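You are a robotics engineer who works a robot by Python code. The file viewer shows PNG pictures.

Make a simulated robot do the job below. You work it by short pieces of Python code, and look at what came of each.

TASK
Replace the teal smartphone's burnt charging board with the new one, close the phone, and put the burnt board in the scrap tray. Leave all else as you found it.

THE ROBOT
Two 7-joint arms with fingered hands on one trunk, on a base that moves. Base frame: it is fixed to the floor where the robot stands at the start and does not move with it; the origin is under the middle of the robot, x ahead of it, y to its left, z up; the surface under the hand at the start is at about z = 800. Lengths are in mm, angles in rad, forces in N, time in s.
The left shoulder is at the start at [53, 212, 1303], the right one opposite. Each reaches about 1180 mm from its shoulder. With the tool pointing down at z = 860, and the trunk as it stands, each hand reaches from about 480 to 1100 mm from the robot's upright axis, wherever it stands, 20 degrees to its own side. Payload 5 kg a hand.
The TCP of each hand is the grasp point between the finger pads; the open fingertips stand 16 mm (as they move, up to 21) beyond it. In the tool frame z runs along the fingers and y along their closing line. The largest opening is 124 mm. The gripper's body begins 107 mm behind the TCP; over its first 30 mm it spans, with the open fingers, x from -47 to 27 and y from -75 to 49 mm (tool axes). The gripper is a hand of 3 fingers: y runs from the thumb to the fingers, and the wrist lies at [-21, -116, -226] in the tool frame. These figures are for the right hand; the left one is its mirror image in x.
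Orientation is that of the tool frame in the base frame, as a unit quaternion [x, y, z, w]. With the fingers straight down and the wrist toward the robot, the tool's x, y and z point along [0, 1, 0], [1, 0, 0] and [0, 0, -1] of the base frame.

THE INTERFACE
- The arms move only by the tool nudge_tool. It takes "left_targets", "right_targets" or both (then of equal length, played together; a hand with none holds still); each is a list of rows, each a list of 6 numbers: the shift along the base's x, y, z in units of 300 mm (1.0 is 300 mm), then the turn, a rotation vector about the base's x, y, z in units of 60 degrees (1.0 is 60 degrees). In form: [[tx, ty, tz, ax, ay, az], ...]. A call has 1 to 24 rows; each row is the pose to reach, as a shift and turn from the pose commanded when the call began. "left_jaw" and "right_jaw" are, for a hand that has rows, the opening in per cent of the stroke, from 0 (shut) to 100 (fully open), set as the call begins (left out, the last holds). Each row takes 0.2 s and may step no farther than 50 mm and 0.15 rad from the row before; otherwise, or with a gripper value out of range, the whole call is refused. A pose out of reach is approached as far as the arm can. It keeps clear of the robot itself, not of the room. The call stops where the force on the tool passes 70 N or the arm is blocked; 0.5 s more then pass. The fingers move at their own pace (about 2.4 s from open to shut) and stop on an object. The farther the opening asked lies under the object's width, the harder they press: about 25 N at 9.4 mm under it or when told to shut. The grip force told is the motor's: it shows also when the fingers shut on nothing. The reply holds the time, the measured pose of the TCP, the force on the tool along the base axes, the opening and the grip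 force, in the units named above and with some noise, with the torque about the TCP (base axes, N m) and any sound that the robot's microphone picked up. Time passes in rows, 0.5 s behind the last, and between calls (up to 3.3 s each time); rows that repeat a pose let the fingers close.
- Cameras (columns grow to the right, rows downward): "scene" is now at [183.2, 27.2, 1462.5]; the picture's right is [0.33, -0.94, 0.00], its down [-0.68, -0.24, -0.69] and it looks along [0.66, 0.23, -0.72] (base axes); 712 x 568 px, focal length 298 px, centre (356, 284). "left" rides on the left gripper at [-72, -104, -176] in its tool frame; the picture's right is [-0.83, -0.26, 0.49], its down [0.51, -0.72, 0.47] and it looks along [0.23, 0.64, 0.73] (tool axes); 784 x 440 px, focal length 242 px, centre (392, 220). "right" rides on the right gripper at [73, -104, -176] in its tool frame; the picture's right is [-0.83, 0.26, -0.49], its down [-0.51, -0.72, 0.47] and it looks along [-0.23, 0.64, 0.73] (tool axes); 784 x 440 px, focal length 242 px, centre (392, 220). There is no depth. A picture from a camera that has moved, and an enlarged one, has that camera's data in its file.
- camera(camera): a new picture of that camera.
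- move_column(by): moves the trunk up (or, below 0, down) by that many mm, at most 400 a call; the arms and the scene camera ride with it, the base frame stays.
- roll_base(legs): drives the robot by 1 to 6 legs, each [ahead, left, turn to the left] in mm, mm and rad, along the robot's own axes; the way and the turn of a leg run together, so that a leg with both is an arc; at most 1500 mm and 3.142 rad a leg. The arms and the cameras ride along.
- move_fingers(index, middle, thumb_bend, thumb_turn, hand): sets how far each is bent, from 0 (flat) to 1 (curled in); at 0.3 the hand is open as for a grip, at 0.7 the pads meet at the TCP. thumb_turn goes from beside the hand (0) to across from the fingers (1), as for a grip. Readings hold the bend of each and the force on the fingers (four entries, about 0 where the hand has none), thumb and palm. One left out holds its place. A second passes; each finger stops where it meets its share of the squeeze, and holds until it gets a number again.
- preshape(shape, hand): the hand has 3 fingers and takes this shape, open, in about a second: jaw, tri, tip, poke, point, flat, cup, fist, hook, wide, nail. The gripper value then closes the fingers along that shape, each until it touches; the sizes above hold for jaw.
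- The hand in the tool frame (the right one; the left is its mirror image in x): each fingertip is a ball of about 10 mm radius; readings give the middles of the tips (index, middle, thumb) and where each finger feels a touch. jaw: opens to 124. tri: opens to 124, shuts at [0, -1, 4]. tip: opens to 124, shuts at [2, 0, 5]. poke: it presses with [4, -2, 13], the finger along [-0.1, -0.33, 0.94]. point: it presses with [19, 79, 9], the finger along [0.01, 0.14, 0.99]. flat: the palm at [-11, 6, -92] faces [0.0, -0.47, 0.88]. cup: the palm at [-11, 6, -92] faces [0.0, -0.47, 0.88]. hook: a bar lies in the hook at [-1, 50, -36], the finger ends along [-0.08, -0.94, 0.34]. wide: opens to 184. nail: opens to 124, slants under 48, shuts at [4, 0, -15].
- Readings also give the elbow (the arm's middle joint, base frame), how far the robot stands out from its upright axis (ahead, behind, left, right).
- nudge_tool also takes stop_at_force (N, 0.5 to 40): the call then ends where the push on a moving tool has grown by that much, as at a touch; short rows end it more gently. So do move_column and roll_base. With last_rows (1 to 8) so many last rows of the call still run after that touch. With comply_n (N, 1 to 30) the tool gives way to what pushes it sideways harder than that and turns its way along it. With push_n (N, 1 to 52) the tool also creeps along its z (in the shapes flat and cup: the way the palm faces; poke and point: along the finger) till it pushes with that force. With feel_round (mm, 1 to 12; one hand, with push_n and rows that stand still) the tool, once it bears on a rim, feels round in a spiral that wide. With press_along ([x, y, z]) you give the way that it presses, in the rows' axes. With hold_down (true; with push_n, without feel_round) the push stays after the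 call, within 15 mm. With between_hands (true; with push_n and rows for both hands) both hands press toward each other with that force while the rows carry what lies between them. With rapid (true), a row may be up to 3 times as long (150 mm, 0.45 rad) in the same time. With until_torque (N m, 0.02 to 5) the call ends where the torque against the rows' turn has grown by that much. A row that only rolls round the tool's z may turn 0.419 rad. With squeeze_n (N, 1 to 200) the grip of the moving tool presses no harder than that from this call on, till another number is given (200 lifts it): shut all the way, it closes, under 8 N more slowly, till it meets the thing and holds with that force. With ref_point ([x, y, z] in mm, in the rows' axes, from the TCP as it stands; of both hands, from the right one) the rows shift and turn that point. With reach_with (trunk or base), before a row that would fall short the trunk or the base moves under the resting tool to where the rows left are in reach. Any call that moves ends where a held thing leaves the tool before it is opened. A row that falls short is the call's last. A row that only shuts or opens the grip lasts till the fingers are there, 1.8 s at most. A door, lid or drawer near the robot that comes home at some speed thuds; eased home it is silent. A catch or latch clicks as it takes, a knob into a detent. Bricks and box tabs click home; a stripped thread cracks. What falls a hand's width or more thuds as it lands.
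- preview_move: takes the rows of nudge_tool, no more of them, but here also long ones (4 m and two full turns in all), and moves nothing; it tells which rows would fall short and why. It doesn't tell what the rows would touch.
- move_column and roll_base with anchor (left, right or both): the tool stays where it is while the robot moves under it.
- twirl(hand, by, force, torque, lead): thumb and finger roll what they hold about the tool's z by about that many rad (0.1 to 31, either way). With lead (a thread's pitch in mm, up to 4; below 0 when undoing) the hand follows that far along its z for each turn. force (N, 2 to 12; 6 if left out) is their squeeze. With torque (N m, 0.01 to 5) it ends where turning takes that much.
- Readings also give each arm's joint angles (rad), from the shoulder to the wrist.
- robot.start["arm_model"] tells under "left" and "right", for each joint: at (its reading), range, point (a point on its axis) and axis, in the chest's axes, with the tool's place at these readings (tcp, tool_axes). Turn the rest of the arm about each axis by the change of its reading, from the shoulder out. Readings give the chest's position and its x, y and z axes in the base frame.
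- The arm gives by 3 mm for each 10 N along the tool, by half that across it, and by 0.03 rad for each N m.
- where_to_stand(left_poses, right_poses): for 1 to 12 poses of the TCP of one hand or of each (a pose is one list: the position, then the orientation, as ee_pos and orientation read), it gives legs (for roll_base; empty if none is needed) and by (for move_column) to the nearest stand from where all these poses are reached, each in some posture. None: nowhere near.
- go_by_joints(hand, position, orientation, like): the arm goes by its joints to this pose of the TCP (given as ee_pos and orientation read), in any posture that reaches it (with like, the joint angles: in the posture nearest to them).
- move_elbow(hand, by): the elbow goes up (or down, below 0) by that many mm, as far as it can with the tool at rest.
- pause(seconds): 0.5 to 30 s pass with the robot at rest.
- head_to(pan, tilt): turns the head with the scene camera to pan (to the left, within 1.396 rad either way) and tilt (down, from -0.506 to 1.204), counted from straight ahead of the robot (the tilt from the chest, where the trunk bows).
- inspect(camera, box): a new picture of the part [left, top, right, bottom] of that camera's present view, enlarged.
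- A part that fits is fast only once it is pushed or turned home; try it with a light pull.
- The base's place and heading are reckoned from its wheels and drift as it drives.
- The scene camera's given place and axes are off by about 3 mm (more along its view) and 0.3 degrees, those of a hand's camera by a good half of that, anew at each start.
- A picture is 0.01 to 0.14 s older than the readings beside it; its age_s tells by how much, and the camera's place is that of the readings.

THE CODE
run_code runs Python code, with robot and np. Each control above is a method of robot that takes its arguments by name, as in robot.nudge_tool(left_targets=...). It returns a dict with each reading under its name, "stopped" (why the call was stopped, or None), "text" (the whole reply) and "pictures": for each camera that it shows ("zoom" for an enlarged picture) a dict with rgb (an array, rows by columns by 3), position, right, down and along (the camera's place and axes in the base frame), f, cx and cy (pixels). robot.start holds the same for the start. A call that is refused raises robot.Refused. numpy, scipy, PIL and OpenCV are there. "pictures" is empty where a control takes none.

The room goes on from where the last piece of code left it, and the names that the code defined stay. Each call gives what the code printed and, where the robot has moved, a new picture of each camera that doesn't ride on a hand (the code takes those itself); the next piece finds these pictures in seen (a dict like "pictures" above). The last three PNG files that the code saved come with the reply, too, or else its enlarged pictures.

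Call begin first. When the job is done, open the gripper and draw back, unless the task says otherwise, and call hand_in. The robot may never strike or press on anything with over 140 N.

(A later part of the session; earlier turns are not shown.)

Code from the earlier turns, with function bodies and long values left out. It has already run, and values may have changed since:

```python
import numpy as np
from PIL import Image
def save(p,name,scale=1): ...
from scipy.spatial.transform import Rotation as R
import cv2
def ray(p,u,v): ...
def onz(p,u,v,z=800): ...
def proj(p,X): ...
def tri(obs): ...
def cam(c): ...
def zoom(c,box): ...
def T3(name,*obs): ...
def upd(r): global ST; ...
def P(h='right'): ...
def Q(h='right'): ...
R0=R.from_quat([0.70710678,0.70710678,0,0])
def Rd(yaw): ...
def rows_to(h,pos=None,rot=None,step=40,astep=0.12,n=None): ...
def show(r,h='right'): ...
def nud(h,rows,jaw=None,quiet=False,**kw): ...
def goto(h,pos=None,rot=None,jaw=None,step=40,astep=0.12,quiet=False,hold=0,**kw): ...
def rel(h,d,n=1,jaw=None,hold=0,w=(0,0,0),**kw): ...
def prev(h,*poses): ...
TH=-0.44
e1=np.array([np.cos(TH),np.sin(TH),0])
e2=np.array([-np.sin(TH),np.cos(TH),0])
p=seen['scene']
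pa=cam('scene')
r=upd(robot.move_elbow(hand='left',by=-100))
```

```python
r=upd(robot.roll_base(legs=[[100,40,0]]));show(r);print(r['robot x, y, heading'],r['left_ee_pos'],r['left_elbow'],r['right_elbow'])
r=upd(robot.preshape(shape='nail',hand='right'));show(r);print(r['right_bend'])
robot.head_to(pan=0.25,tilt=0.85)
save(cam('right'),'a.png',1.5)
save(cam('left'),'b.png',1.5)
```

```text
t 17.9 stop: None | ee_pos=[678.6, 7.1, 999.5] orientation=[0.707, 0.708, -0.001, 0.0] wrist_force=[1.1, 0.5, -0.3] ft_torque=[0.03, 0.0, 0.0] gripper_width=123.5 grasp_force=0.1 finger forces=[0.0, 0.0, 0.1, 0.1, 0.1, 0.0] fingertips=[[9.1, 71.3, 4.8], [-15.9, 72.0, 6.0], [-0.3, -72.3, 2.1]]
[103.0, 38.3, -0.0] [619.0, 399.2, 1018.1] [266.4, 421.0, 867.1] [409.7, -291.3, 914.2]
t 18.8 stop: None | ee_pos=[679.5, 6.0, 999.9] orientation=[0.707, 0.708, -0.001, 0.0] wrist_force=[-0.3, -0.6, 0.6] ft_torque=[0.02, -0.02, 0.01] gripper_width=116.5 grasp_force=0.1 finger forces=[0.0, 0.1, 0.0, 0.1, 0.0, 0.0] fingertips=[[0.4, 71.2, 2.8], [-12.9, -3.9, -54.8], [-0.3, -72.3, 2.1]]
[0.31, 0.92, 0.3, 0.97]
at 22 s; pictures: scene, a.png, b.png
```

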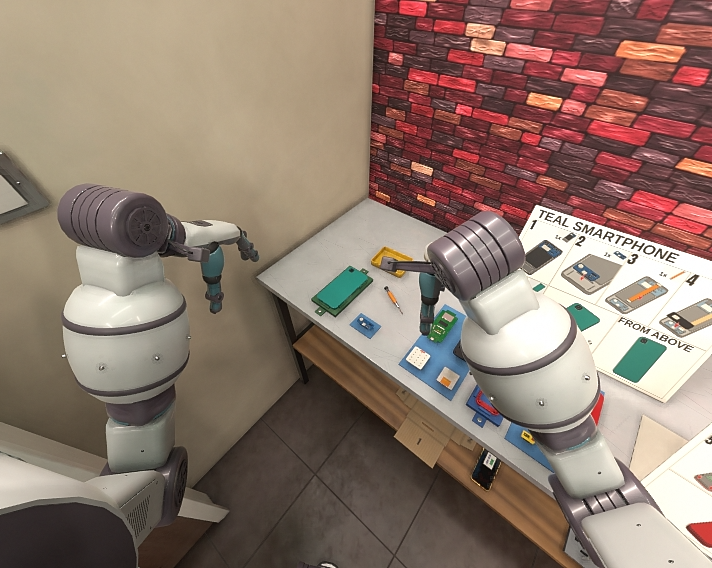

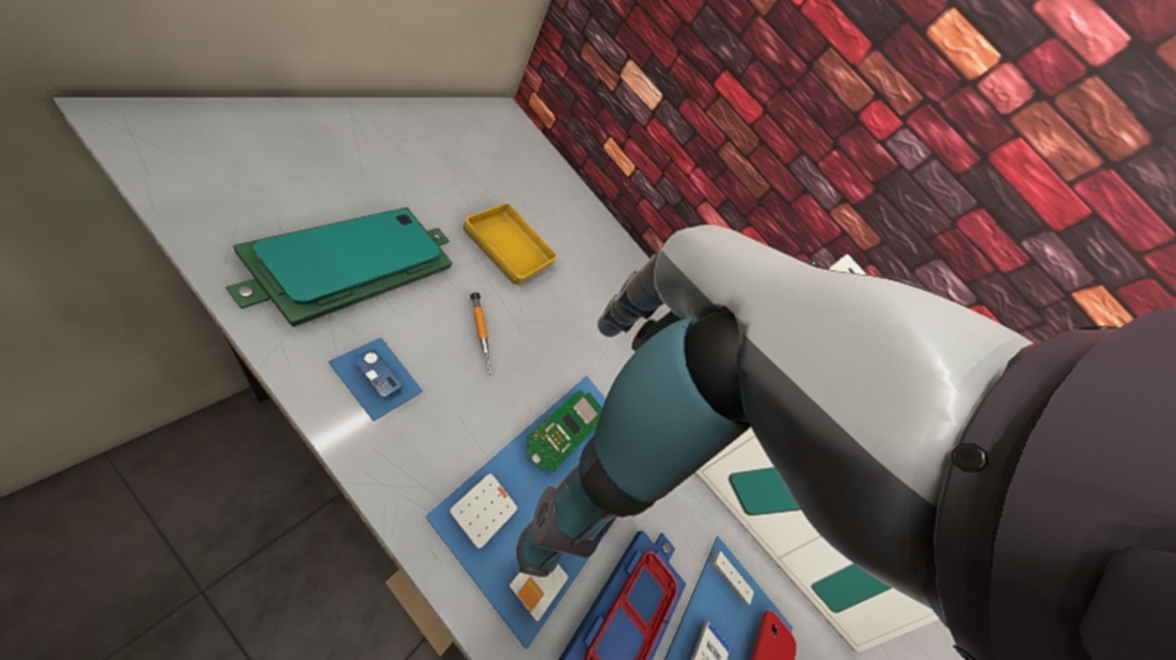

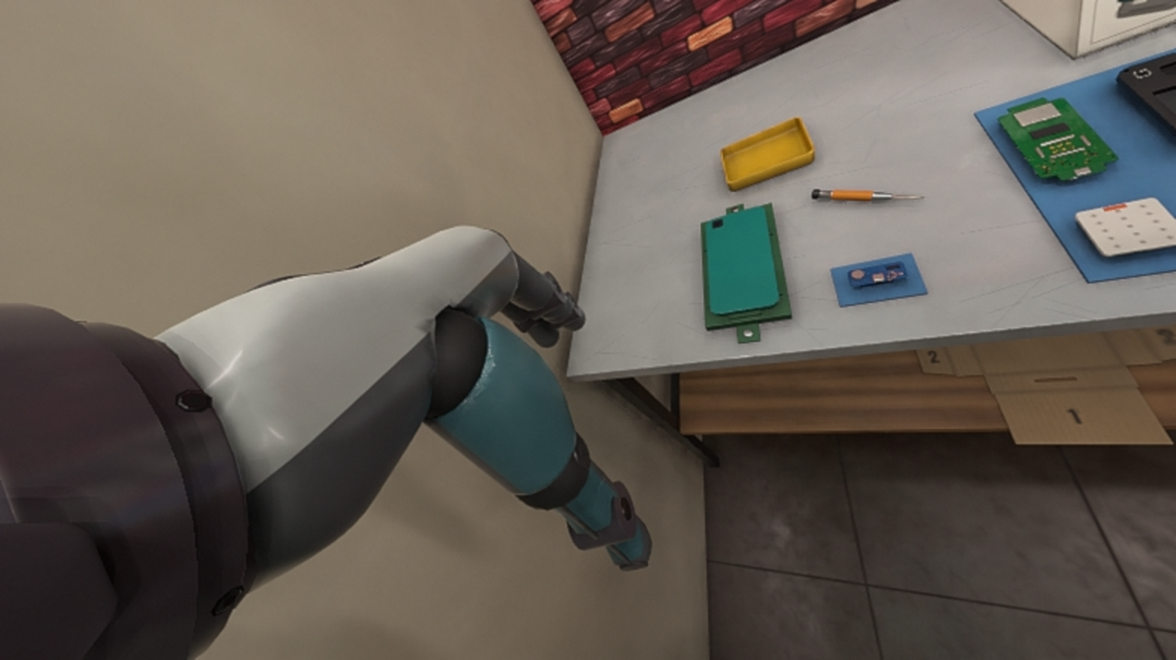

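```python
YA=TH+np.pi/2
r=goto('right',[790,180,960],Rd(YA));print(r['right_elbow'],r['right_joint angles'])
tab=[]
for j in [100,90,80,70,60,50,45,40,35,30,25,20,15,10,5,0]:
    r=rel('right',[0,0,0],1,jaw=j,hold=2,quiet=True)
    print(j,r['right_gripper_width'],r['right_fingertips'][0],r['right_fingertips'][2],r['right_bend'],r['right_grasp_force'])
    tab.append((j,r['right_gripper_width'],r['right_fingertips'][0],r['right_fingertips'][2]))
    if j==20:
        p=cam('right');c=proj(p,P());z=zoom('right',[c[0]-90,c[1]-50,c[0]+90,c[1]+50]);save(z,'a.png',1.5)
        p=cam('left');c=proj(p,P()+[0,0,15]);print(c);z=zoom('left',[c[0]-90,c[1]-50,c[0]+90,c[1]+50]);save(z,'b.png',1.5)
```

```text
t 26.0 stop: None | ee_pos=[789.9, 180.9, 960.5] orientation=[0.218, 0.976, -0.002, -0.001] wrist_force=[-0.8, -0.2, 0.9] ft_torque=[0.0, -0.01, 0.05] gripper_width=116.5 grasp_force=0.0 finger forces=[0.0, 0.0, 0.0, 0.0, 0.0, 0.0] fingertips=[[0.4, 71.2, 2.8], [-12.1, -3.5, -57.6], [-0.3, -72.3, 2.1]]
   >> right joints allow a turn about the tool's z of: [1.92, -2.967]
[509.7, -241.0, 993.3] [1.162, 0.201, -0.782, 1.695, 0.874, -1.452, -0.152]
100 116.5 [0.4, 71.2, 2.8] [-0.3, -72.3, 2.1] [0.31, 0.93, 0.3, 0.97] 0.0
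90 110.5 [0.6, 65.4, 5.5] [-0.8, -67.3, 3.9] [0.34, 0.93, 0.34, 0.98] 0.1
80 99.7 [0.5, 59.5, 5.4] [-0.3, -60.4, 4.9] [0.38, 0.93, 0.38, 0.98] 0.0
70 86.9 [0.4, 52.8, 4.4] [0.1, -53.9, 4.0] [0.42, 0.93, 0.41, 0.99] 0.0
60 71.8 [0.2, 46.3, 5.2] [-0.4, -47.2, 4.3] [0.46, 0.93, 0.46, 1.0] 0.1
50 61.7 [0.8, 36.9, -3.0] [0.0, -37.6, -3.3] [0.56, 0.95, 0.48, 1.0] 0.1
45 55.5 [1.9, 36.9, -7.8] [0.6, -39.2, -9.9] [0.58, 0.93, 0.42, 1.0] 0.0
40 49.7 [3.0, 35.7, -12.8] [2.3, -35.3, -15.0] [0.62, 0.93, 0.44, 1.0] 0.1
35 43.9 [2.0, 30.8, -15.2] [3.2, -32.7, -17.2] [0.66, 0.93, 0.47, 1.0] 0.0
30 37.6 [3.6, 29.1, -15.1] [2.7, -29.4, -17.3] [0.69, 0.93, 0.5, 1.0] 0.2
25 31.1 [4.5, 24.6, -13.7] [3.3, -25.9, -16.9] [0.71, 0.93, 0.5, 1.0] 0.0
20 24.0 [5.4, 22.3, -13.4] [2.9, -23.3, -16.2] [0.72, 0.93, 0.5, 1.0] 0.2
[520.67  82.54]
15 18.0 [4.6, 19.4, -14.8] [3.2, -19.7, -16.1] [0.73, 0.93, 0.5, 1.0] 0.0
10 12.0 [4.6, 15.7, -13.9] [3.3, -16.6, -16.0] [0.73, 0.93, 0.5, 1.0] 0.0
5 6.8 [6.2, 13.3, -14.8] [4.1, -14.5, -17.6] [0.74, 0.93, 0.5, 1.0] 0.1
0 0.0 [7.3, 7.7, -15.1] [3.1, -8.5, -16.7] [0.76, 0.97, 0.55, 1.0] 25.2
at 46 s; pictures: scene, a.png, b.png
```

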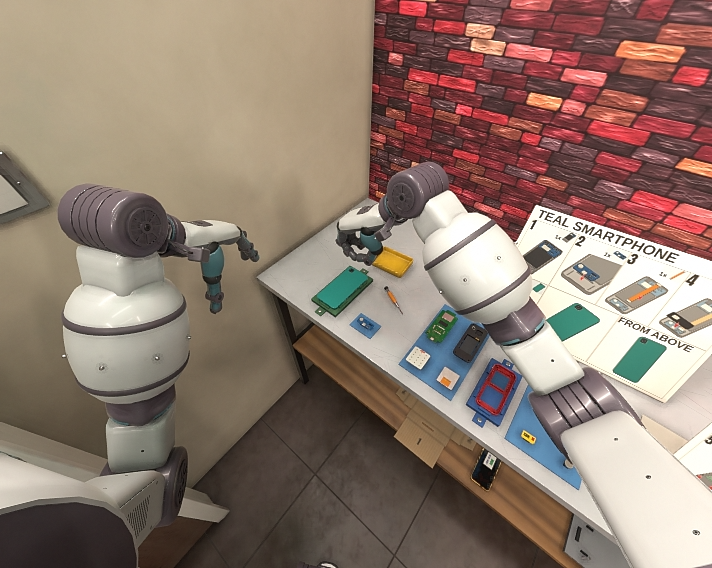

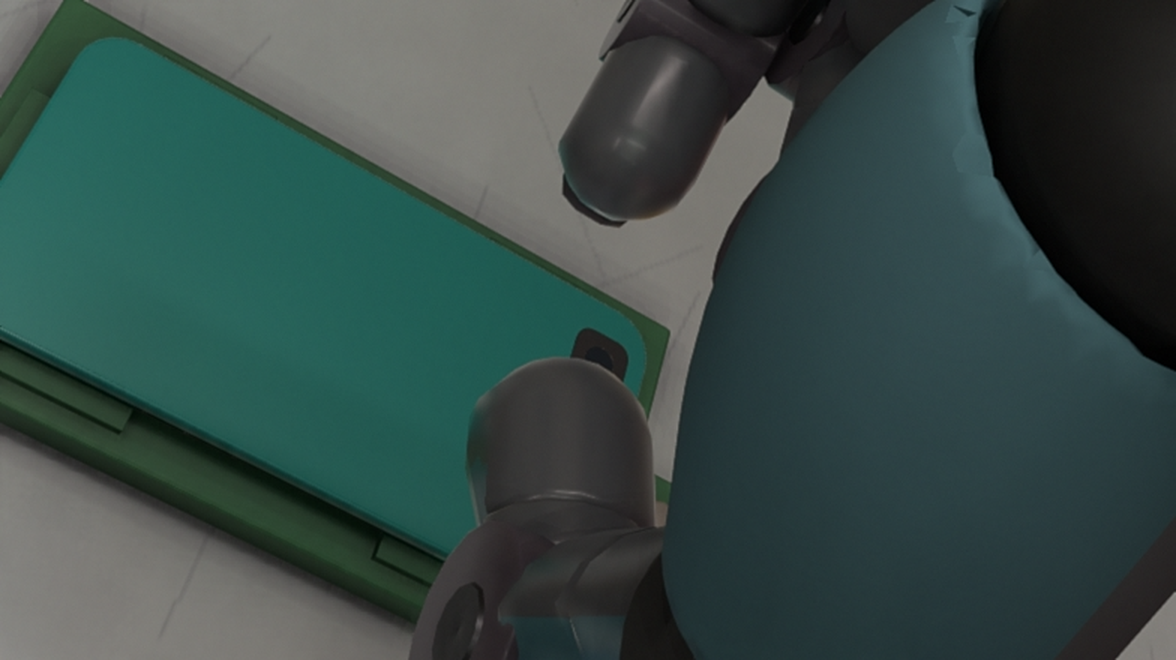

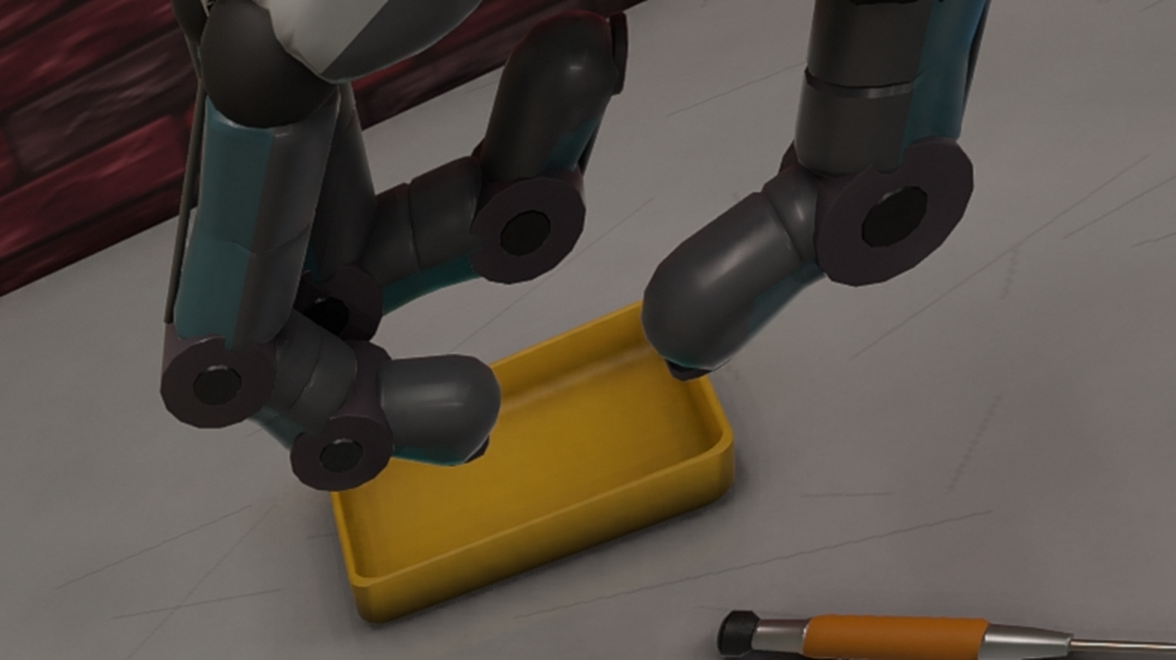

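```python
O=np.array([816.,235.,0])
def W(a,b,z): return O+a*e1+b*e2+np.array([0,0,z])
def AB(X): X=np.array(X,float)-O; return np.array([X@e1,X@e2,X[2]])
def zat(c,X,half=65,p=None):
    p=p or cam(c);u,v=proj(p,X);H,Wd=p['rgb'].shape[:2];hv=half*H/Wd
    u=np.clip(u,half,Wd-half);v=np.clip(v,hv,H-hv)
    return zoom(c,[u-half,v-hv,u+half,v+hv])
def ortho(p,a0,a1,b0,b1,z,res=8):
    aa=a1-(np.arange(int((a1-a0)*res))+.5)/res; bb=b1-(np.arange(int((b1-b0)*res))+.5)/res
    X=O+aa[:,None,None]*e1+bb[None,:,None]*e2+np.array([0,0,z])-np.array(p['position'])
    zc=X@np.array(p['along'])
    u=p['cx']+p['f']*(X@np.array(p['right']))/zc-.5; v=p['cy']+p['f']*(X@np.array(p['down']))/zc-.5
    return cv2.remap(np.asarray(p['rgb']).astype(np.uint8),u.astype(np.float32),v.astype(np.float32),cv2.INTER_CUBIC)
def grid(im,a0,a1,b0,b1,res=8,st=10,full=False):
    im=im.copy();H,Wd=im.shape[:2]
    for a in range(int(np.ceil(a0/st))*st,int(a1)+1,st):
        y=int(round((a1-a)*res));cv2.line(im,(0,y),(Wd if full else 10,y),(255,255,0),1);cv2.putText(im,str(a),(11,y+4),0,0.4,(255,255,0),1)
        for b in range(int(np.ceil(b0/st))*st,int(b1)+1,st):
            x=int(round((b1-b)*res));cv2.drawMarker(im,(x,y),(255,0,255),0,5,1)
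    for b in range(int(np.ceil(b0/st))*st,int(b1)+1,st):
        x=int(round((b1-b)*res));cv2.line(im,(x,0),(x,H if full else 10),(255,255,0),1);cv2.putText(im,str(b),(x-10,22),0,0.4,(255,255,0),1)
    return im
def sv(im,name): Image.fromarray(im).save(name)
rel('right',[0,0,0],1,jaw=100,hold=3,quiet=True)
views=[]
def take_views(feat):
    p=cam('right');out={'full':p,'pos':P(),'q':Q()}
    for k,X in feat.items():
        u,v=proj(p,X)
        if 10<u<774 and 10<v<430: out[k]=zat('right',X,65,p)
    return out
feat={'near':W(-80,0,808),'far':W(75,10,812),'pad':W(-55,-112,800),'left':W(0,110,798)}
for (a,b,z,yaw) in [(20,-10,880,YA),(70,-40,900,YA),(-10,-90,880,TH),(40,-60,900,TH+0.7),(-20,-120,930,TH-0.4)]:
    r=goto('right',W(a,b,z),Rd(yaw),quiet=True);r=upd(robot.pause(seconds=0.7));print(AB(P()),AB(r['right_elbow']))
    views.append(take_views(feat))
ims=[ortho(v['full'],-130,130,-170,130,798,1.5) for v in views]
sv(np.vstack([np.hstack(ims[:3]),np.hstack(ims[3:]+[ims[0]*0])]),'a.png')
save(views[0]['near'],'b.png',1.5)
```

```text
[ 19.86  -9.33 880.4 ] [ -91.55 -528.87  982.5 ]
[ 68.97 -40.15 900.9 ] [ -74.55 -545.73  998.4 ]
[-10.94 -91.8  877.4 ] [-203.09 -501.14  906.  ]
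[ 40.25 -58.97 900.3 ] [-131.69 -540.58  939.8 ]
[ -20.95 -119.84  931.4 ] [-324.85 -402.62  906.3 ]
at 72 s; pictures: scene, a.png, b.png
```

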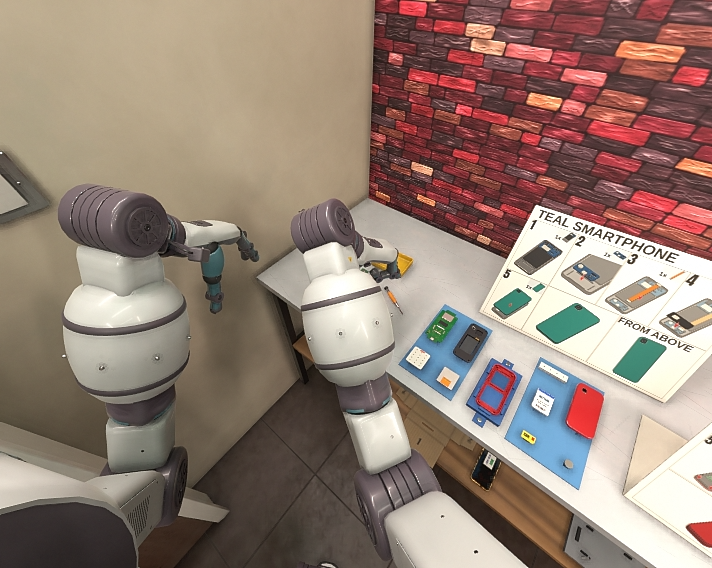

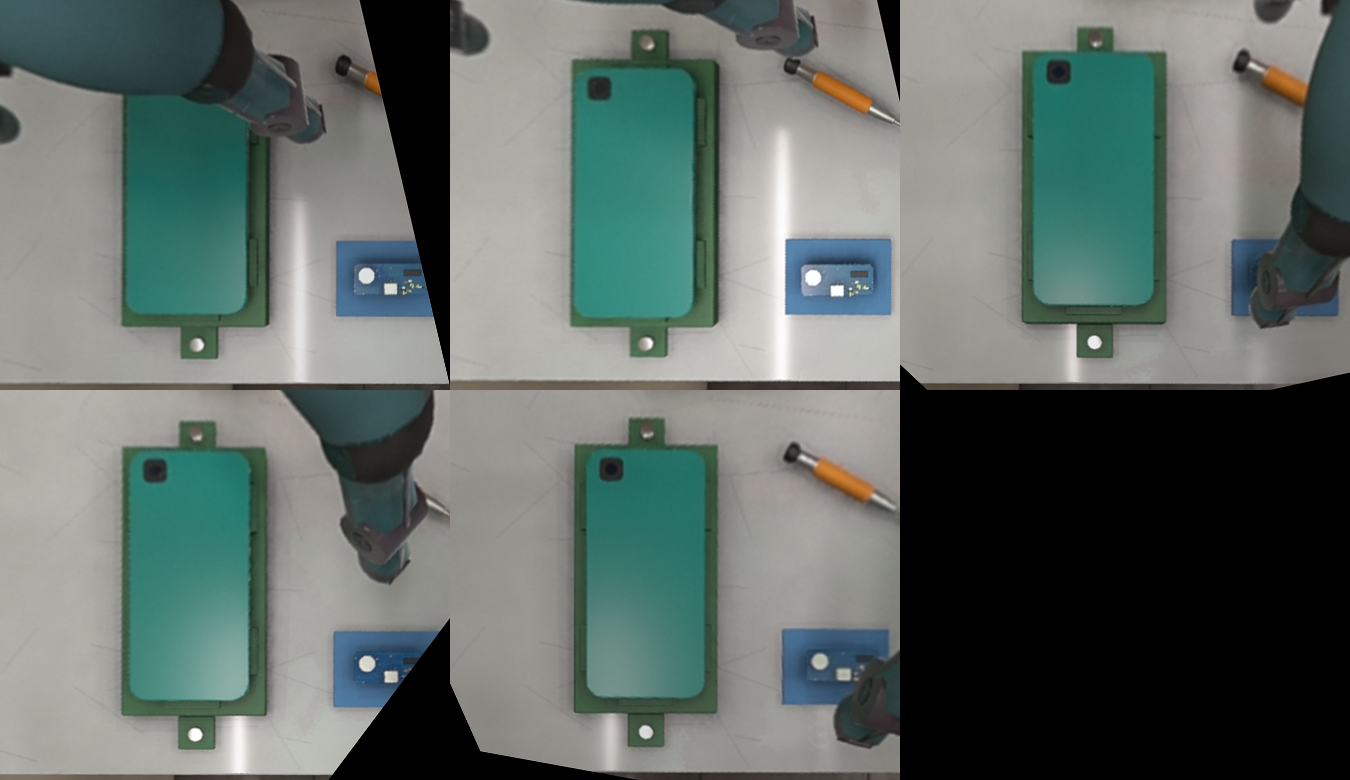

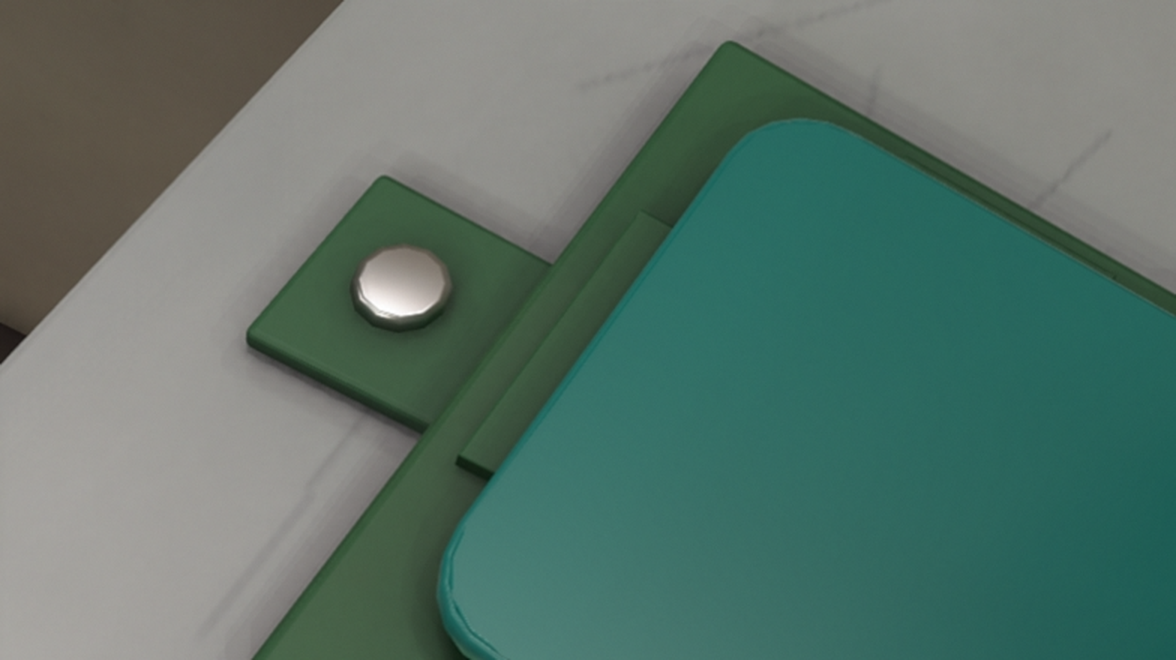

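```python
from scipy import ndimage as ndi
def blob(p,abz,half,fn,res=10):
    a,b,z=abz
    im=ortho(p,a-half,a+half,b-half,b+half,z,res);g=cv2.GaussianBlur(im,(0,0),1.0).astype(float)
    m=ndi.binary_fill_holes(ndi.binary_opening(fn(g[...,0],g[...,1],g[...,2]),iterations=2))
    lab,n=ndi.label(m)
    if n==0: return None,im
    best=None
    for i in range(1,n+1):
        ys,xs=np.nonzero(lab==i)
        if ys.min()==0 or xs.min()==0 or ys.max()==m.shape[0]-1 or xs.max()==m.shape[1]-1: continue
        if best is None or len(ys)>len(best[0]): best=(ys,xs)
    if best is None: return None,im
    ys,xs=best;hull=cv2.convexHull(np.c_[xs,ys].astype(np.int32));M=cv2.moments(hull)
    if M['m00']<100: return None,im
    x,y=M['m10']/M['m00']+.5,M['m01']/M['m00']+.5
    im=im.copy();cv2.polylines(im,[hull],True,(255,0,0),1)
    return proj(p,W(a+half-y/res,b+half-x/res,z)),im
F={'bn':('near',(-98,-1,803),9,lambda r,g,b:r>0.85*g),
   'bf':('far',(98,-1,803),9,lambda r,g,b:r>0.85*g),
   'cam':('far',(65,20,818),11,lambda r,g,b:g-r<30),
   'mot':('pad',(-53,-113,811),9,lambda r,g,b:r>0.8*b),
   'con':('pad',(-52,-141,810),9,lambda r,g,b:b-r<25)}
obs=[];rowsim=[]
for i,v in enumerate(views):
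    row=[]
    for k,(vk,abz,half,fn) in F.items():
        if vk in v:
            uv,im=blob(v[vk],abz,half,fn)
            if uv is not None: obs.append((i,k,v[vk],uv))
        else: im=np.zeros((10,10,3),np.uint8)
        row.append(cv2.resize(im,(180,180)))
    rowsim.append(np.hstack(row))
sv(np.vstack(rowsim),'a.png');print([(i,k) for i,k,_,_ in obs])
```

```text
[(0, 'bn'), (0, 'mot'), (1, 'bn'), (1, 'bf'), (1, 'cam'), (1, 'con'), (2, 'bn'), (2, 'bf'), (2, 'cam'), (3, 'bn'), (3, 'bf'), (3, 'cam'), (3, 'mot'), (4, 'bn'), (4, 'bf'), (4, 'cam'), (4, 'mot'), (4, 'con')]
at 72 s; pictures: a.png
```

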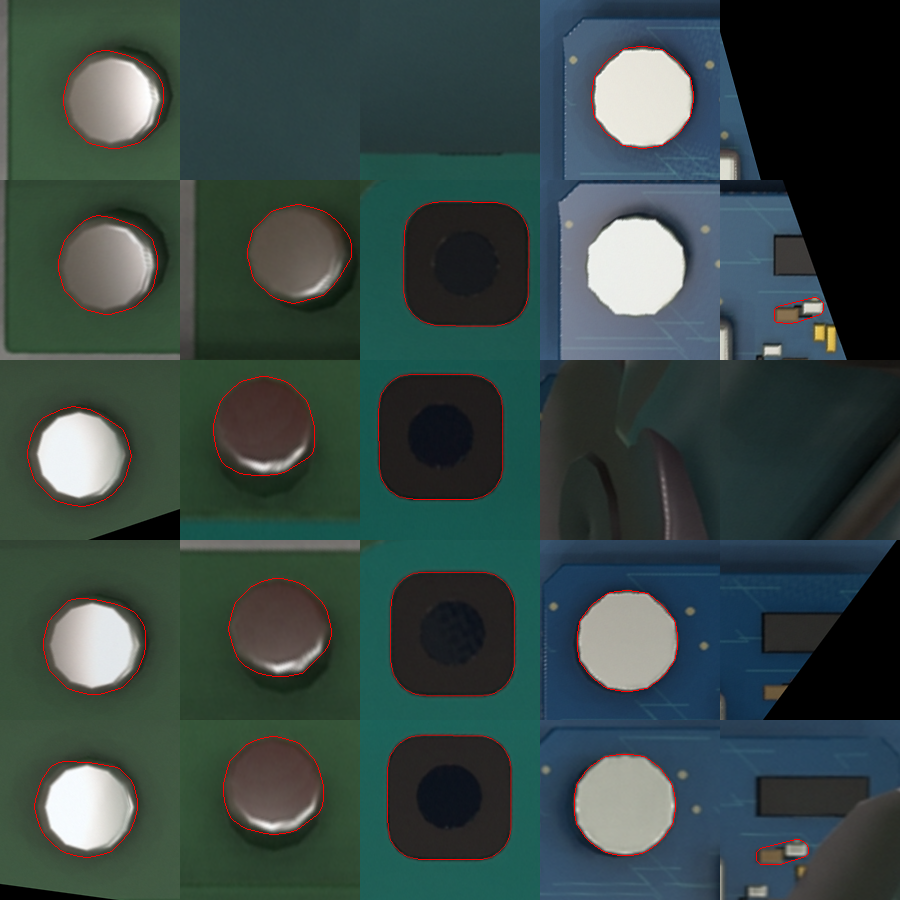

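```python
from scipy.optimize import least_squares
obs=[o for o in obs if o[1]!='con']
obs.append((1,'mot',views[1]['pad'],proj(views[1]['pad'],W(-53+9-8.6,-113+9-9.65,811))))
def corr(p,x):
    M=np.array([p['right'],p['down'],p['along']],float).T
    U,_,Vt=np.linalg.svd(M);M=U@Vt
    q=dict(p);q['position']=np.array(p['position'],float)+M@x[:3]
    M2=M@R.from_rotvec(x[3:6]).as_matrix()
    q['right'],q['down'],q['along']=M2[:,0],M2[:,1],M2[:,2]
    return q
def BA(obs,init,sig=0.1):
    ks=sorted(set(o[1] for o in obs))
    def f(x):
        res=list(x[:3]/1.5)+list(x[3:6]/0.003)
        for i,k,p,uv in obs:
            q=corr(p,x[:6]);X=x[6+3*ks.index(k):9+3*ks.index(k)]
            dd=(X-q['position'])@q['along']
            res+=list((proj(q,X)-uv)*dd/p['f']/sig)
        return np.array(res)
    x0=np.r_[np.zeros(6),np.concatenate([init[k] for k in ks])]
    s=least_squares(f,x0,x_scale=np.r_[1,1,1,.003,.003,.003,np.ones(3*len(ks))])
    cov=np.linalg.inv(s.jac.T@s.jac)
    print('off',s.x[:3],np.degrees(s.x[3:6]),'sd',np.sqrt(np.diag(cov))[:3],np.degrees(np.sqrt(np.diag(cov))[3:6]))
    for j,k in enumerate(ks): print(k,AB(s.x[6+3*j:9+3*j]),np.sqrt(np.diag(cov))[6+3*j:9+3*j])
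    print('res mm',(s.fun[6:]*sig).round(2))
    return s.x[:6],{k:s.x[6+3*j:9+3*j] for j,k in enumerate(ks)}
XR,PT=BA(obs,{k:W(*F[k][1]) for k in F})
```

```text
off [ 3.43 -0.1   0.05] [ 0.16 -0.48 -0.35] sd [0.79 0.78 1.1 ] [0.08 0.06 0.05]
bf [101.57  -0.83 800.95] [0.17 0.13 1.52]
bn [-98.7   -1.9  800.49] [0.11 0.13 1.53]
cam [ 66.77  20.34 817.21] [0.15 0.12 1.51]
mot [ -51.76 -114.09  810.43] [0.12 0.11 1.54]
res mm [ 0.07  0.   -0.12 -0.04 -0.57 -0.05  0.25 -0.33  0.23 -0.35  0.17  0.41  0.1   1.13  0.12  1.11  0.52 -0.29  0.59 -0.28  0.56 -0.22  0.23 -0.35 -0.43 -0.14
 -0.28 -0.13 -0.31 -0.19 -0.39 -0.34 -0.71  0.06]
at 72 s; pictures: none, as the robot has not moved
```

```python
def BA2(obs,init,sig=0.1,pf=0.02,pk=0.05,pc=0.01):
    ks=sorted(set(o[1] for o in obs));N=10
    def f(x):
        res=list(x[:3]/2)+list(x[3:6]/0.004)+[x[6]/pf,x[7]/pk,x[8]/pc,x[9]/pc]
        for i,k,p,uv in obs:
            q=corr(p,x[:6]);X=x[N+3*ks.index(k):N+3+3*ks.index(k)]
            d=X-q['position'];dd=d@q['along'];n=np.array([d@q['right'],d@q['down']])/dd
            n=n*(1+x[6]+x[7]*(n@n))+x[8:10]
            m=(uv-[p['cx'],p['cy']])/p['f']
            res+=list((n-m)*dd/sig)
        return np.array(res)
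    x0=np.r_[np.zeros(N),np.concatenate([init[k] for k in ks])]
    s=least_squares(f,x0,x_scale=np.r_[1,1,1,.003,.003,.003,.003,.003,.003,.003,np.ones(3*len(ks))])
    print('off',s.x[:3],np.degrees(s.x[3:6]),'f,k,c',s.x[6:10].round(4).tolist(),'rms',np.std(s.fun[N:]*sig))
    for j,k in enumerate(ks): print(k,AB(s.x[N+3*j:N+3+3*j]))
    print([(o[0],o[1],(s.fun[N+2*j:N+2+2*j]*sig).round(2).tolist()) for j,o in enumerate(obs)])
    return s.x
init={k:W(*F[k][1]) for k in F}
x=BA2(obs,init,pc=1e-5);x=BA2(obs,init,pk=1e-6,pc=1e-5);x=BA2([o for o in obs if o[0]!=2],init,pf=1e-6,pk=1e-6,pc=1e-5)
for v in views:
    p=v['full'];M=v['q'].inv()
    print(M.apply(np.array(p['position'])-v['pos']),M.apply(p['along']).round(4).tolist(),[ (k,np.array(v[k]['position'])-p['position'],v[k]['f']) for k in v if k in feat])
```

```text
off [ 5.35 -1.55 -0.74] [ 0.52 -0.2  -0.29] f,k,c [-0.0099, -0.0162, -0.0, -0.0] rms 0.36781454053415624
bf [100.98  -1.02 809.36]
bn [-98.67  -1.67 807.17]
cam [ 66.5   20.11 825.01]
mot [ -51.59 -113.99  817.69]
[(0, 'bn', [-0.26, -0.07]), (0, 'mot', [0.04, 0.08]), (1, 'bn', [-0.5, 0.0]), (1, 'bf', [0.3, -0.32]), (1, 'cam', [0.13, -0.27]), (2, 'bn', [-0.19, 0.45]), (2, 'bf', [0.12, 0.91]), (2, 'cam', [0.08, 0.8]), (3, 'bn', [0.51, -0.54]), (3, 'bf', [0.51, -0.11]), (3, 'cam', [0.39, -0.09]), (3, 'mot', [0.55, -0.15]), (4, 'bn', [-0.1, -0.43]), (4, 'bf', [-0.31, -0.04]), (4, 'cam', [-0.24, -0.22]), (4, 'mot', [-0.46, 0.09]), (1, 'mot', [-0.57, -0.1])]
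off [ 4.28 -0.14 -1.74] [ 0.12 -0.77 -0.45] f,k,c [0.0126, -0.0, -0.0, -0.0] rms 0.40118300097001575
bf [100.88  -0.79 800.91]
bn [-98.91  -1.88 799.38]
cam [ 66.38  20.31 816.92]
mot [ -51.56 -114.36  809.84]
[(0, 'bn', [-0.16, 0.04]), (0, 'mot', [-0.08, -0.09]), (1, 'bn', [-0.67, -0.08]), (1, 'bf', [0.21, -0.33]), (1, 'cam', [0.26, -0.36]), (2, 'bn', [0.08, 0.35]), (2, 'bf', [0.14, 1.01]), (2, 'cam', [0.1, 1.07]), (3, 'bn', [0.57, -0.41]), (3, 'bf', [0.64, -0.14]), (3, 'cam', [0.54, -0.16]), (3, 'mot', [0.26, -0.29]), (4, 'bn', [-0.46, -0.31]), (4, 'bf', [-0.4, -0.1]), (4, 'cam', [-0.29, -0.18]), (4, 'mot', [-0.23, -0.11]), (1, 'mot', [-0.49, 0.09])]
off [ 1.15 -0.95 -0.26] [ 0.07 -0.41 -1.  ] f,k,c [-0.0, -0.0, -0.0, -0.0] rms 0.11217576232489833
bf [101.99   0.62 796.46]
bn [-100.41   -1.95  795.9 ]
cam [ 66.44  21.77 813.08]
mot [ -52.09 -115.06  807.03]
[(0, 'bn', [-0.12, 0.05]), (0, 'mot', [-0.13, -0.09]), (1, 'bn', [-0.07, -0.08]), (1, 'bf', [-0.02, -0.03]), (1, 'cam', [0.16, -0.08]), (3, 'bn', [0.3, -0.09]), (3, 'bf', [-0.03, 0.1]), (3, 'cam', [0.07, 0.16]), (3, 'mot', [0.1, -0.18]), (4, 'bn', [-0.07, 0.17]), (4, 'bf', [-0.02, -0.11]), (4, 'cam', [-0.06, 0.12]), (4, 'mot', [-0.0, -0.01]), (1, 'mot', [-0.11, 0.08])]
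[  73.37 -104.65 -175.2 ] [-0.2336, 0.6415, 0.7307] [('near', array([ 0. , -0.1,  0.1]), 1460.5), ('far', array([ 0. , -0.1,  0.1]), 1460.5), ('pad', array([0.1, 0. , 0.1]), 1460.5), ('left', array([ 0. , -0.1,  0.1]), 1460.5)]
[  71.   -103.23 -174.3 ] [-0.2327, 0.6405, 0.7318] [('near', array([0., 0., 0.]), 1460.5), ('far', array([0., 0., 0.]), 1460.5), ('pad', array([0., 0., 0.]), 1460.5), ('left', array([0., 0., 0.]), 1460.5)]
[  74.86 -103.72 -177.07] [-0.2328, 0.6396, 0.7326] [('near', array([0. , 0. , 0.1]), 1460.5), ('far', array([0., 0., 0.]), 1460.5), ('pad', array([0., 0., 0.]), 1460.5), ('left', array([0., 0., 0.]), 1460.5)]
[  73.3  -104.46 -176.81] [-0.2326, 0.6407, 0.7316] [('near', array([0., 0., 0.]), 1460.5), ('far', array([0., 0., 0.]), 1460.5), ('pad', array([0., 0., 0.]), 1460.5), ('left', array([0., 0., 0.]), 1460.5)]
[  73.23 -103.51 -176.38] [-0.2333, 0.6399, 0.7321] [('near', array([ 0.1, -0.1,  0. ]), 1460.5), ('far', array([ 0. , -0.1,  0. ]), 1460.5), ('pad', array([ 0. , -0.1,  0. ]), 1460.5), ('left', array([ 0. , -0.1,  0. ]), 1460.5)]
at 72 s; pictures: none, as the robot has not moved
```

```python
def viaTCP(p,v,useq=False):
    q=dict(p);q['position']=v['pos']+v['q'].apply([73.2,-104,-176])
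    return q
obs2=[(i,k,viaTCP(p,views[i]),uv) for i,k,p,uv in obs]
x=BA2(obs2,init,pf=1e-6,pk=1e-6,pc=1e-5)
for i in range(3):
    r=upd(robot.pause(seconds=1.0));p=cam('right');print(r['right_ee_pos'],r['right_orientation'],p['position'],p['along'].tolist(),r['chest position'],r['robot x, y, heading'],r['right_joint angles'])
```

```text
off [-1.94 -1.94 -0.95] [-0.45  0.8   0.13] f,k,c [-0.0, 0.0, 0.0, 0.0] rms 0.2879942459610759
bf [ 99.87  -4.04 803.84]
bn [-97.98  -1.23 803.47]
cam [ 65.53  17.67 819.95]
mot [ -54.   -112.96  812.73]
[(0, 'bn', [-0.21, -0.12]), (0, 'mot', [-0.05, -0.17]), (1, 'bn', [0.36, 0.1]), (1, 'bf', [-0.43, -0.02]), (1, 'cam', [-0.26, -0.0]), (2, 'bn', [-0.23, -0.46]), (2, 'bf', [-0.34, -0.39]), (2, 'cam', [-0.3, -0.37]), (3, 'bn', [-0.25, 0.22]), (3, 'bf', [0.15, 0.32]), (3, 'cam', [0.17, 0.22]), (3, 'mot', [0.14, 0.72]), (4, 'bn', [0.35, 0.12]), (4, 'bf', [0.11, -0.25]), (4, 'cam', [0.12, -0.01]), (4, 'mot', [-0.02, 0.18]), (1, 'mot', [0.68, -0.08])]
[745.9, 135.5, 931.4] [0.934, 0.356, 0.001, 0.001] [ 731.3  261.6 1107.6] [0.2537, -0.6336, -0.7309] [135.1, 39.2, 1310.1] [103.1, 38.3, -0.0] [0.749, -0.351, -0.541, 1.749, -0.824, -2.014, 1.009]
[745.9, 135.5, 931.4] [0.934, 0.356, 0.001, 0.001] [ 731.3  261.6 1107.6] [0.2537, -0.6336, -0.7309] [135.1, 39.2, 1310.1] [103.1, 38.3, -0.0] [0.749, -0.351, -0.541, 1.749, -0.824, -2.014, 1.009]
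[745.9, 135.5, 931.4] [0.934, 0.356, 0.001, 0.001] [ 731.3  261.6 1107.6] [0.2537, -0.6336, -0.7309] [135.1, 39.2, 1310.1] [103.1, 38.3, -0.0] [0.749, -0.351, -0.541, 1.749, -0.824, -2.014, 1.009]
at 78 s; pictures: scene
```

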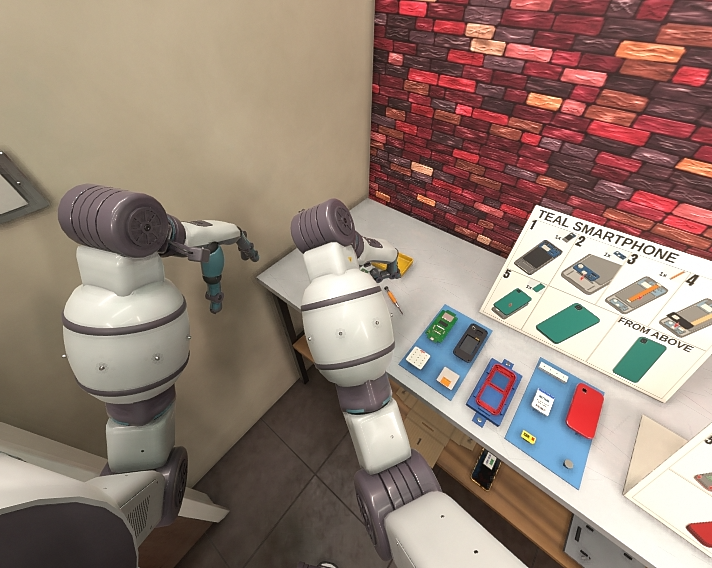

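```python
r=goto('right',W(70,-40,900),Rd(YA),quiet=True)
def meas():
    p=cam('right');out=[]
    for k,vk in [('bn','near'),('cam','far')]:
        z=zat('right',feat[vk],65,p);uv,_=blob(z,F[k][1],F[k][2]+1,F[k][3])
        out.append(AB(onz(z,*uv,z=F[k][1][2]))[:2] if uv is not None else np.zeros(2)*np.nan)
    print('tcp',AB(P()),'cam-tcp',AB(p['position'])-AB(P()),'along',np.round(p['along'],4).tolist(),'feat',*out)
meas()
for d in [(0,0,0),(0,0,0),(2,0,0),(-2,0,0),(0,5,0),(0,-5,0),(0,0,-10),(0,0,10),(20,0,0),(-20,0,0)]:
    rel('right',d[0]*e1+d[1]*e2+np.array([0,0,d[2]]),1,hold=2,quiet=True);print(d,end=' ');meas()
```

```text
tcp [ 72.12 -39.33 899.  ] cam-tcp [ -74.39 -103.77  176.1 ] along [0.4853, 0.4774, -0.7325] feat [-99.49  -3.63] [64.1  17.51]
(0, 0, 0) tcp [ 71.93 -39.64 898.8 ] cam-tcp [ -74.19 -103.24  176.  ] along [0.4854, 0.4769, -0.7327] feat [-99.54  -3.68] [64.13 17.45]
(0, 0, 0) tcp [ 71.93 -39.64 898.8 ] cam-tcp [ -74.19 -103.24  176.  ] along [0.4854, 0.477, -0.7327] feat [-99.53  -3.7 ] [64.14 17.5 ]
(2, 0, 0) tcp [ 74.48 -39.65 900.3 ] cam-tcp [ -74.48 -101.93  175.5 ] along [0.4856, 0.4766, -0.7328] feat [-98.89  -2.68] [64.7  18.65]
(-2, 0, 0) tcp [ 71.42 -38.77 899.7 ] cam-tcp [ -72.65 -103.94  176.  ] along [0.4846, 0.4774, -0.7329] feat [-98.78  -3.65] [64.75 17.8 ]
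(0, 5, 0) tcp [ 72.12 -35.57 899.5 ] cam-tcp [ -73.96 -102.79  176.4 ] along [0.4865, 0.4758, -0.7328] feat [-98.79  -3.18] [65.05 17.5 ]
(0, -5, 0) tcp [ 72.04 -39.15 900.  ] cam-tcp [ -73.56 -102.94  176.9 ] along [0.4856, 0.4764, -0.733] feat [-99.   -2.7] [65.28 18.63]
(0, 0, -10) tcp [ 73.01 -39.57 890.6 ] cam-tcp [ -75.05 -103.53  176.8 ] along [0.4871, 0.4759, -0.7322] feat [-99.76  -1.88] [65.23 19.55]
(0, 0, 10) tcp [ 71.15 -38.68 899.9 ] cam-tcp [ -73.88 -102.97  175.6 ] along [0.4855, 0.4776, -0.7323] feat [-100.08   -1.83] [63.94 19.44]
(20, 0, 0) tcp [ 90.78 -39.05 900.9 ] cam-tcp [ -72.74 -103.99  174.7 ] along [0.4855, 0.4768, -0.7327] feat [-98.94  -2.25] [64.93 18.83]
(-20, 0, 0) tcp [ 71.19 -38.99 898.2 ] cam-tcp [ -74.34 -103.63  178.5 ] along [0.4854, 0.4758, -0.7335] feat [-99.9   -2.28] [64.78 19.12]
at 102 s; pictures: scene, 157_zoom.png, 160_zoom.png, 161_zoom.png
```

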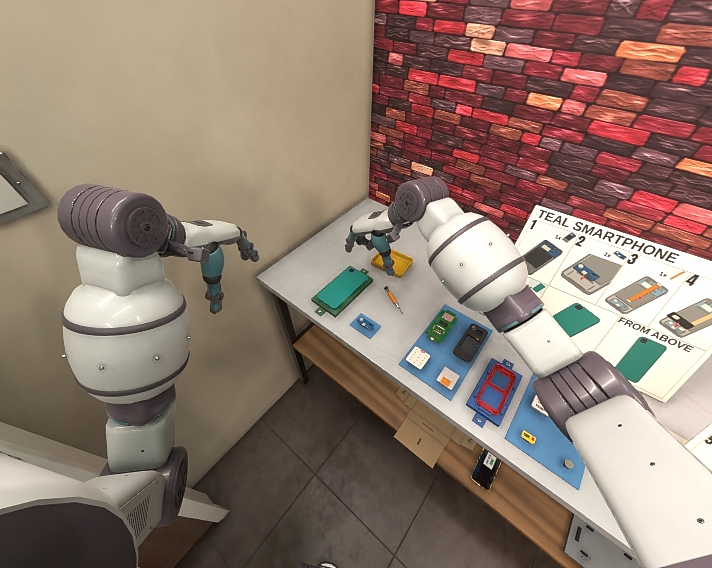

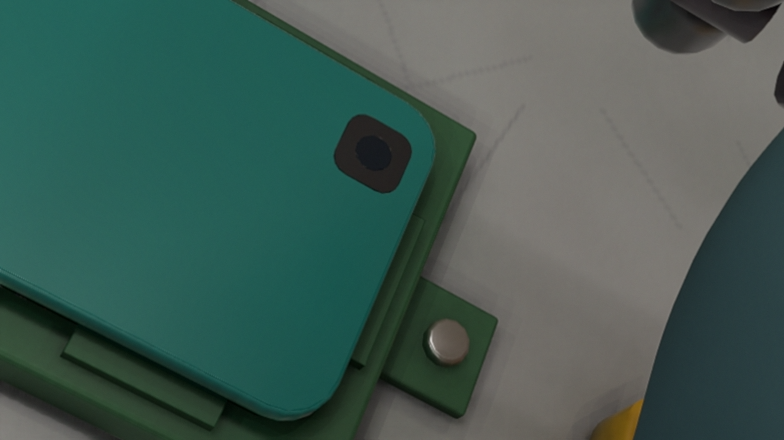

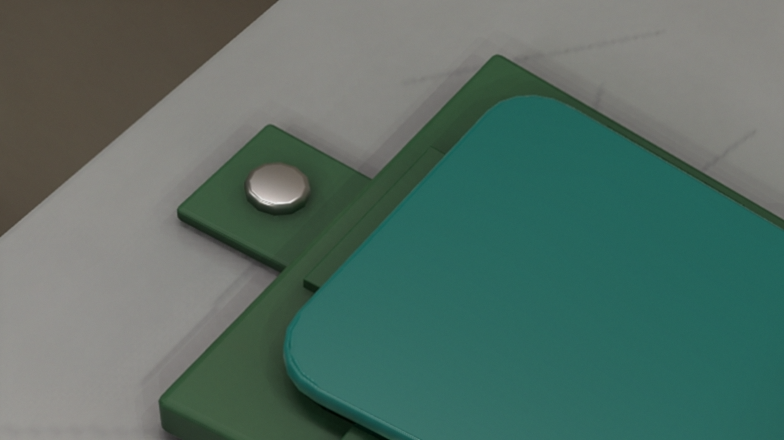

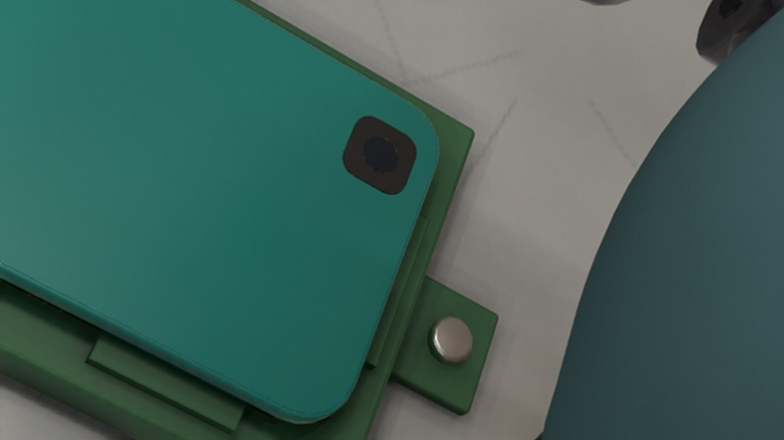

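```python
def Rp(yaw,pitch): return R.from_euler('z',yaw)*R.from_euler('y',-pitch)*R0
print(Rp(0,np.pi/3).as_matrix())
prev('left',([624,362,902],Rp(0,np.pi/3)))
r=upd(robot.preshape(shape='fist',hand='left'))
r=goto('left',[620,370,980],Rp(0,0.6),astep=0.08);print(r['left_elbow'],AB(r['left_elbow']))
r=goto('left',[620,362,902],Rp(0,np.pi/3),astep=0.08);print(r['left_elbow'],AB(r['left_elbow']))
p=cam('left');save(p,'a.png',1.5)
save(zat('left',W(-30,0,815),65,p),'b.png',1.5)
```

```text
[[ 0.    0.5   0.87]
 [ 1.    0.    0.  ]
 [ 0.    0.87 -0.5 ]]
every row is in reach
left fingertips at the last pose, as now bent (base frame): [[662.0, 353.0, 962.0], [663.0, 378.0, 961.0], [589.0, 362.0, 839.0]]
t 106.9 stop: None | ee_pos=[622.7, 387.0, 998.8] orientation=[0.7, 0.701, 0.098, 0.098] wrist_force=[0.5, -0.2, 0.9] ft_torque=[0.0, -0.01, -0.01] gripper_width=0.0 grasp_force=0.0 finger forces=[0.0, 0.1, 0.0, 0.1, 0.1, 0.0] fingertips=[[-8.9, -5.9, -69.3], [14.5, -8.9, -70.3], [-26.8, 19.9, -23.4]]
   >> left hand out of reach, approached as far as the arm can: row 5 (row 5: joint 4 at its end (1 is at the shoulder); short by 8.0 mm and 0.105 rad)
   >> left joints allow a turn about the tool's z of: [4.189, 0.0]
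[163.6, 391.4, 845.1] [-656.88 -136.38  845.1 ]
t 107.8 stop: None | ee_pos=[622.1, 386.9, 992.9] orientation=[0.7, 0.697, 0.108, 0.114] wrist_force=[0.6, 0.0, -0.1] ft_torque=[-0.01, -0.02, -0.01] gripper_width=0.0 grasp_force=0.0 finger forces=[0.1, 0.0, 0.0, 0.0, 0.0, 0.0] fingertips=[[-8.9, -5.9, -69.3], [14.5, -8.9, -70.3], [-26.8, 19.9, -23.4]]
   >> left hand out of reach, approached as far as the arm can: row 1 (row 1: joint 4 at its end (1 is at the shoulder); short by 5.0 mm and 0.035 rad)
   >> left joints allow a turn about the tool's z of: [4.189, 0.0]
[146.0, 382.4, 841.2] [-668.97 -152.02  841.2 ]
at 109 s; pictures: scene, a.png, b.png
```

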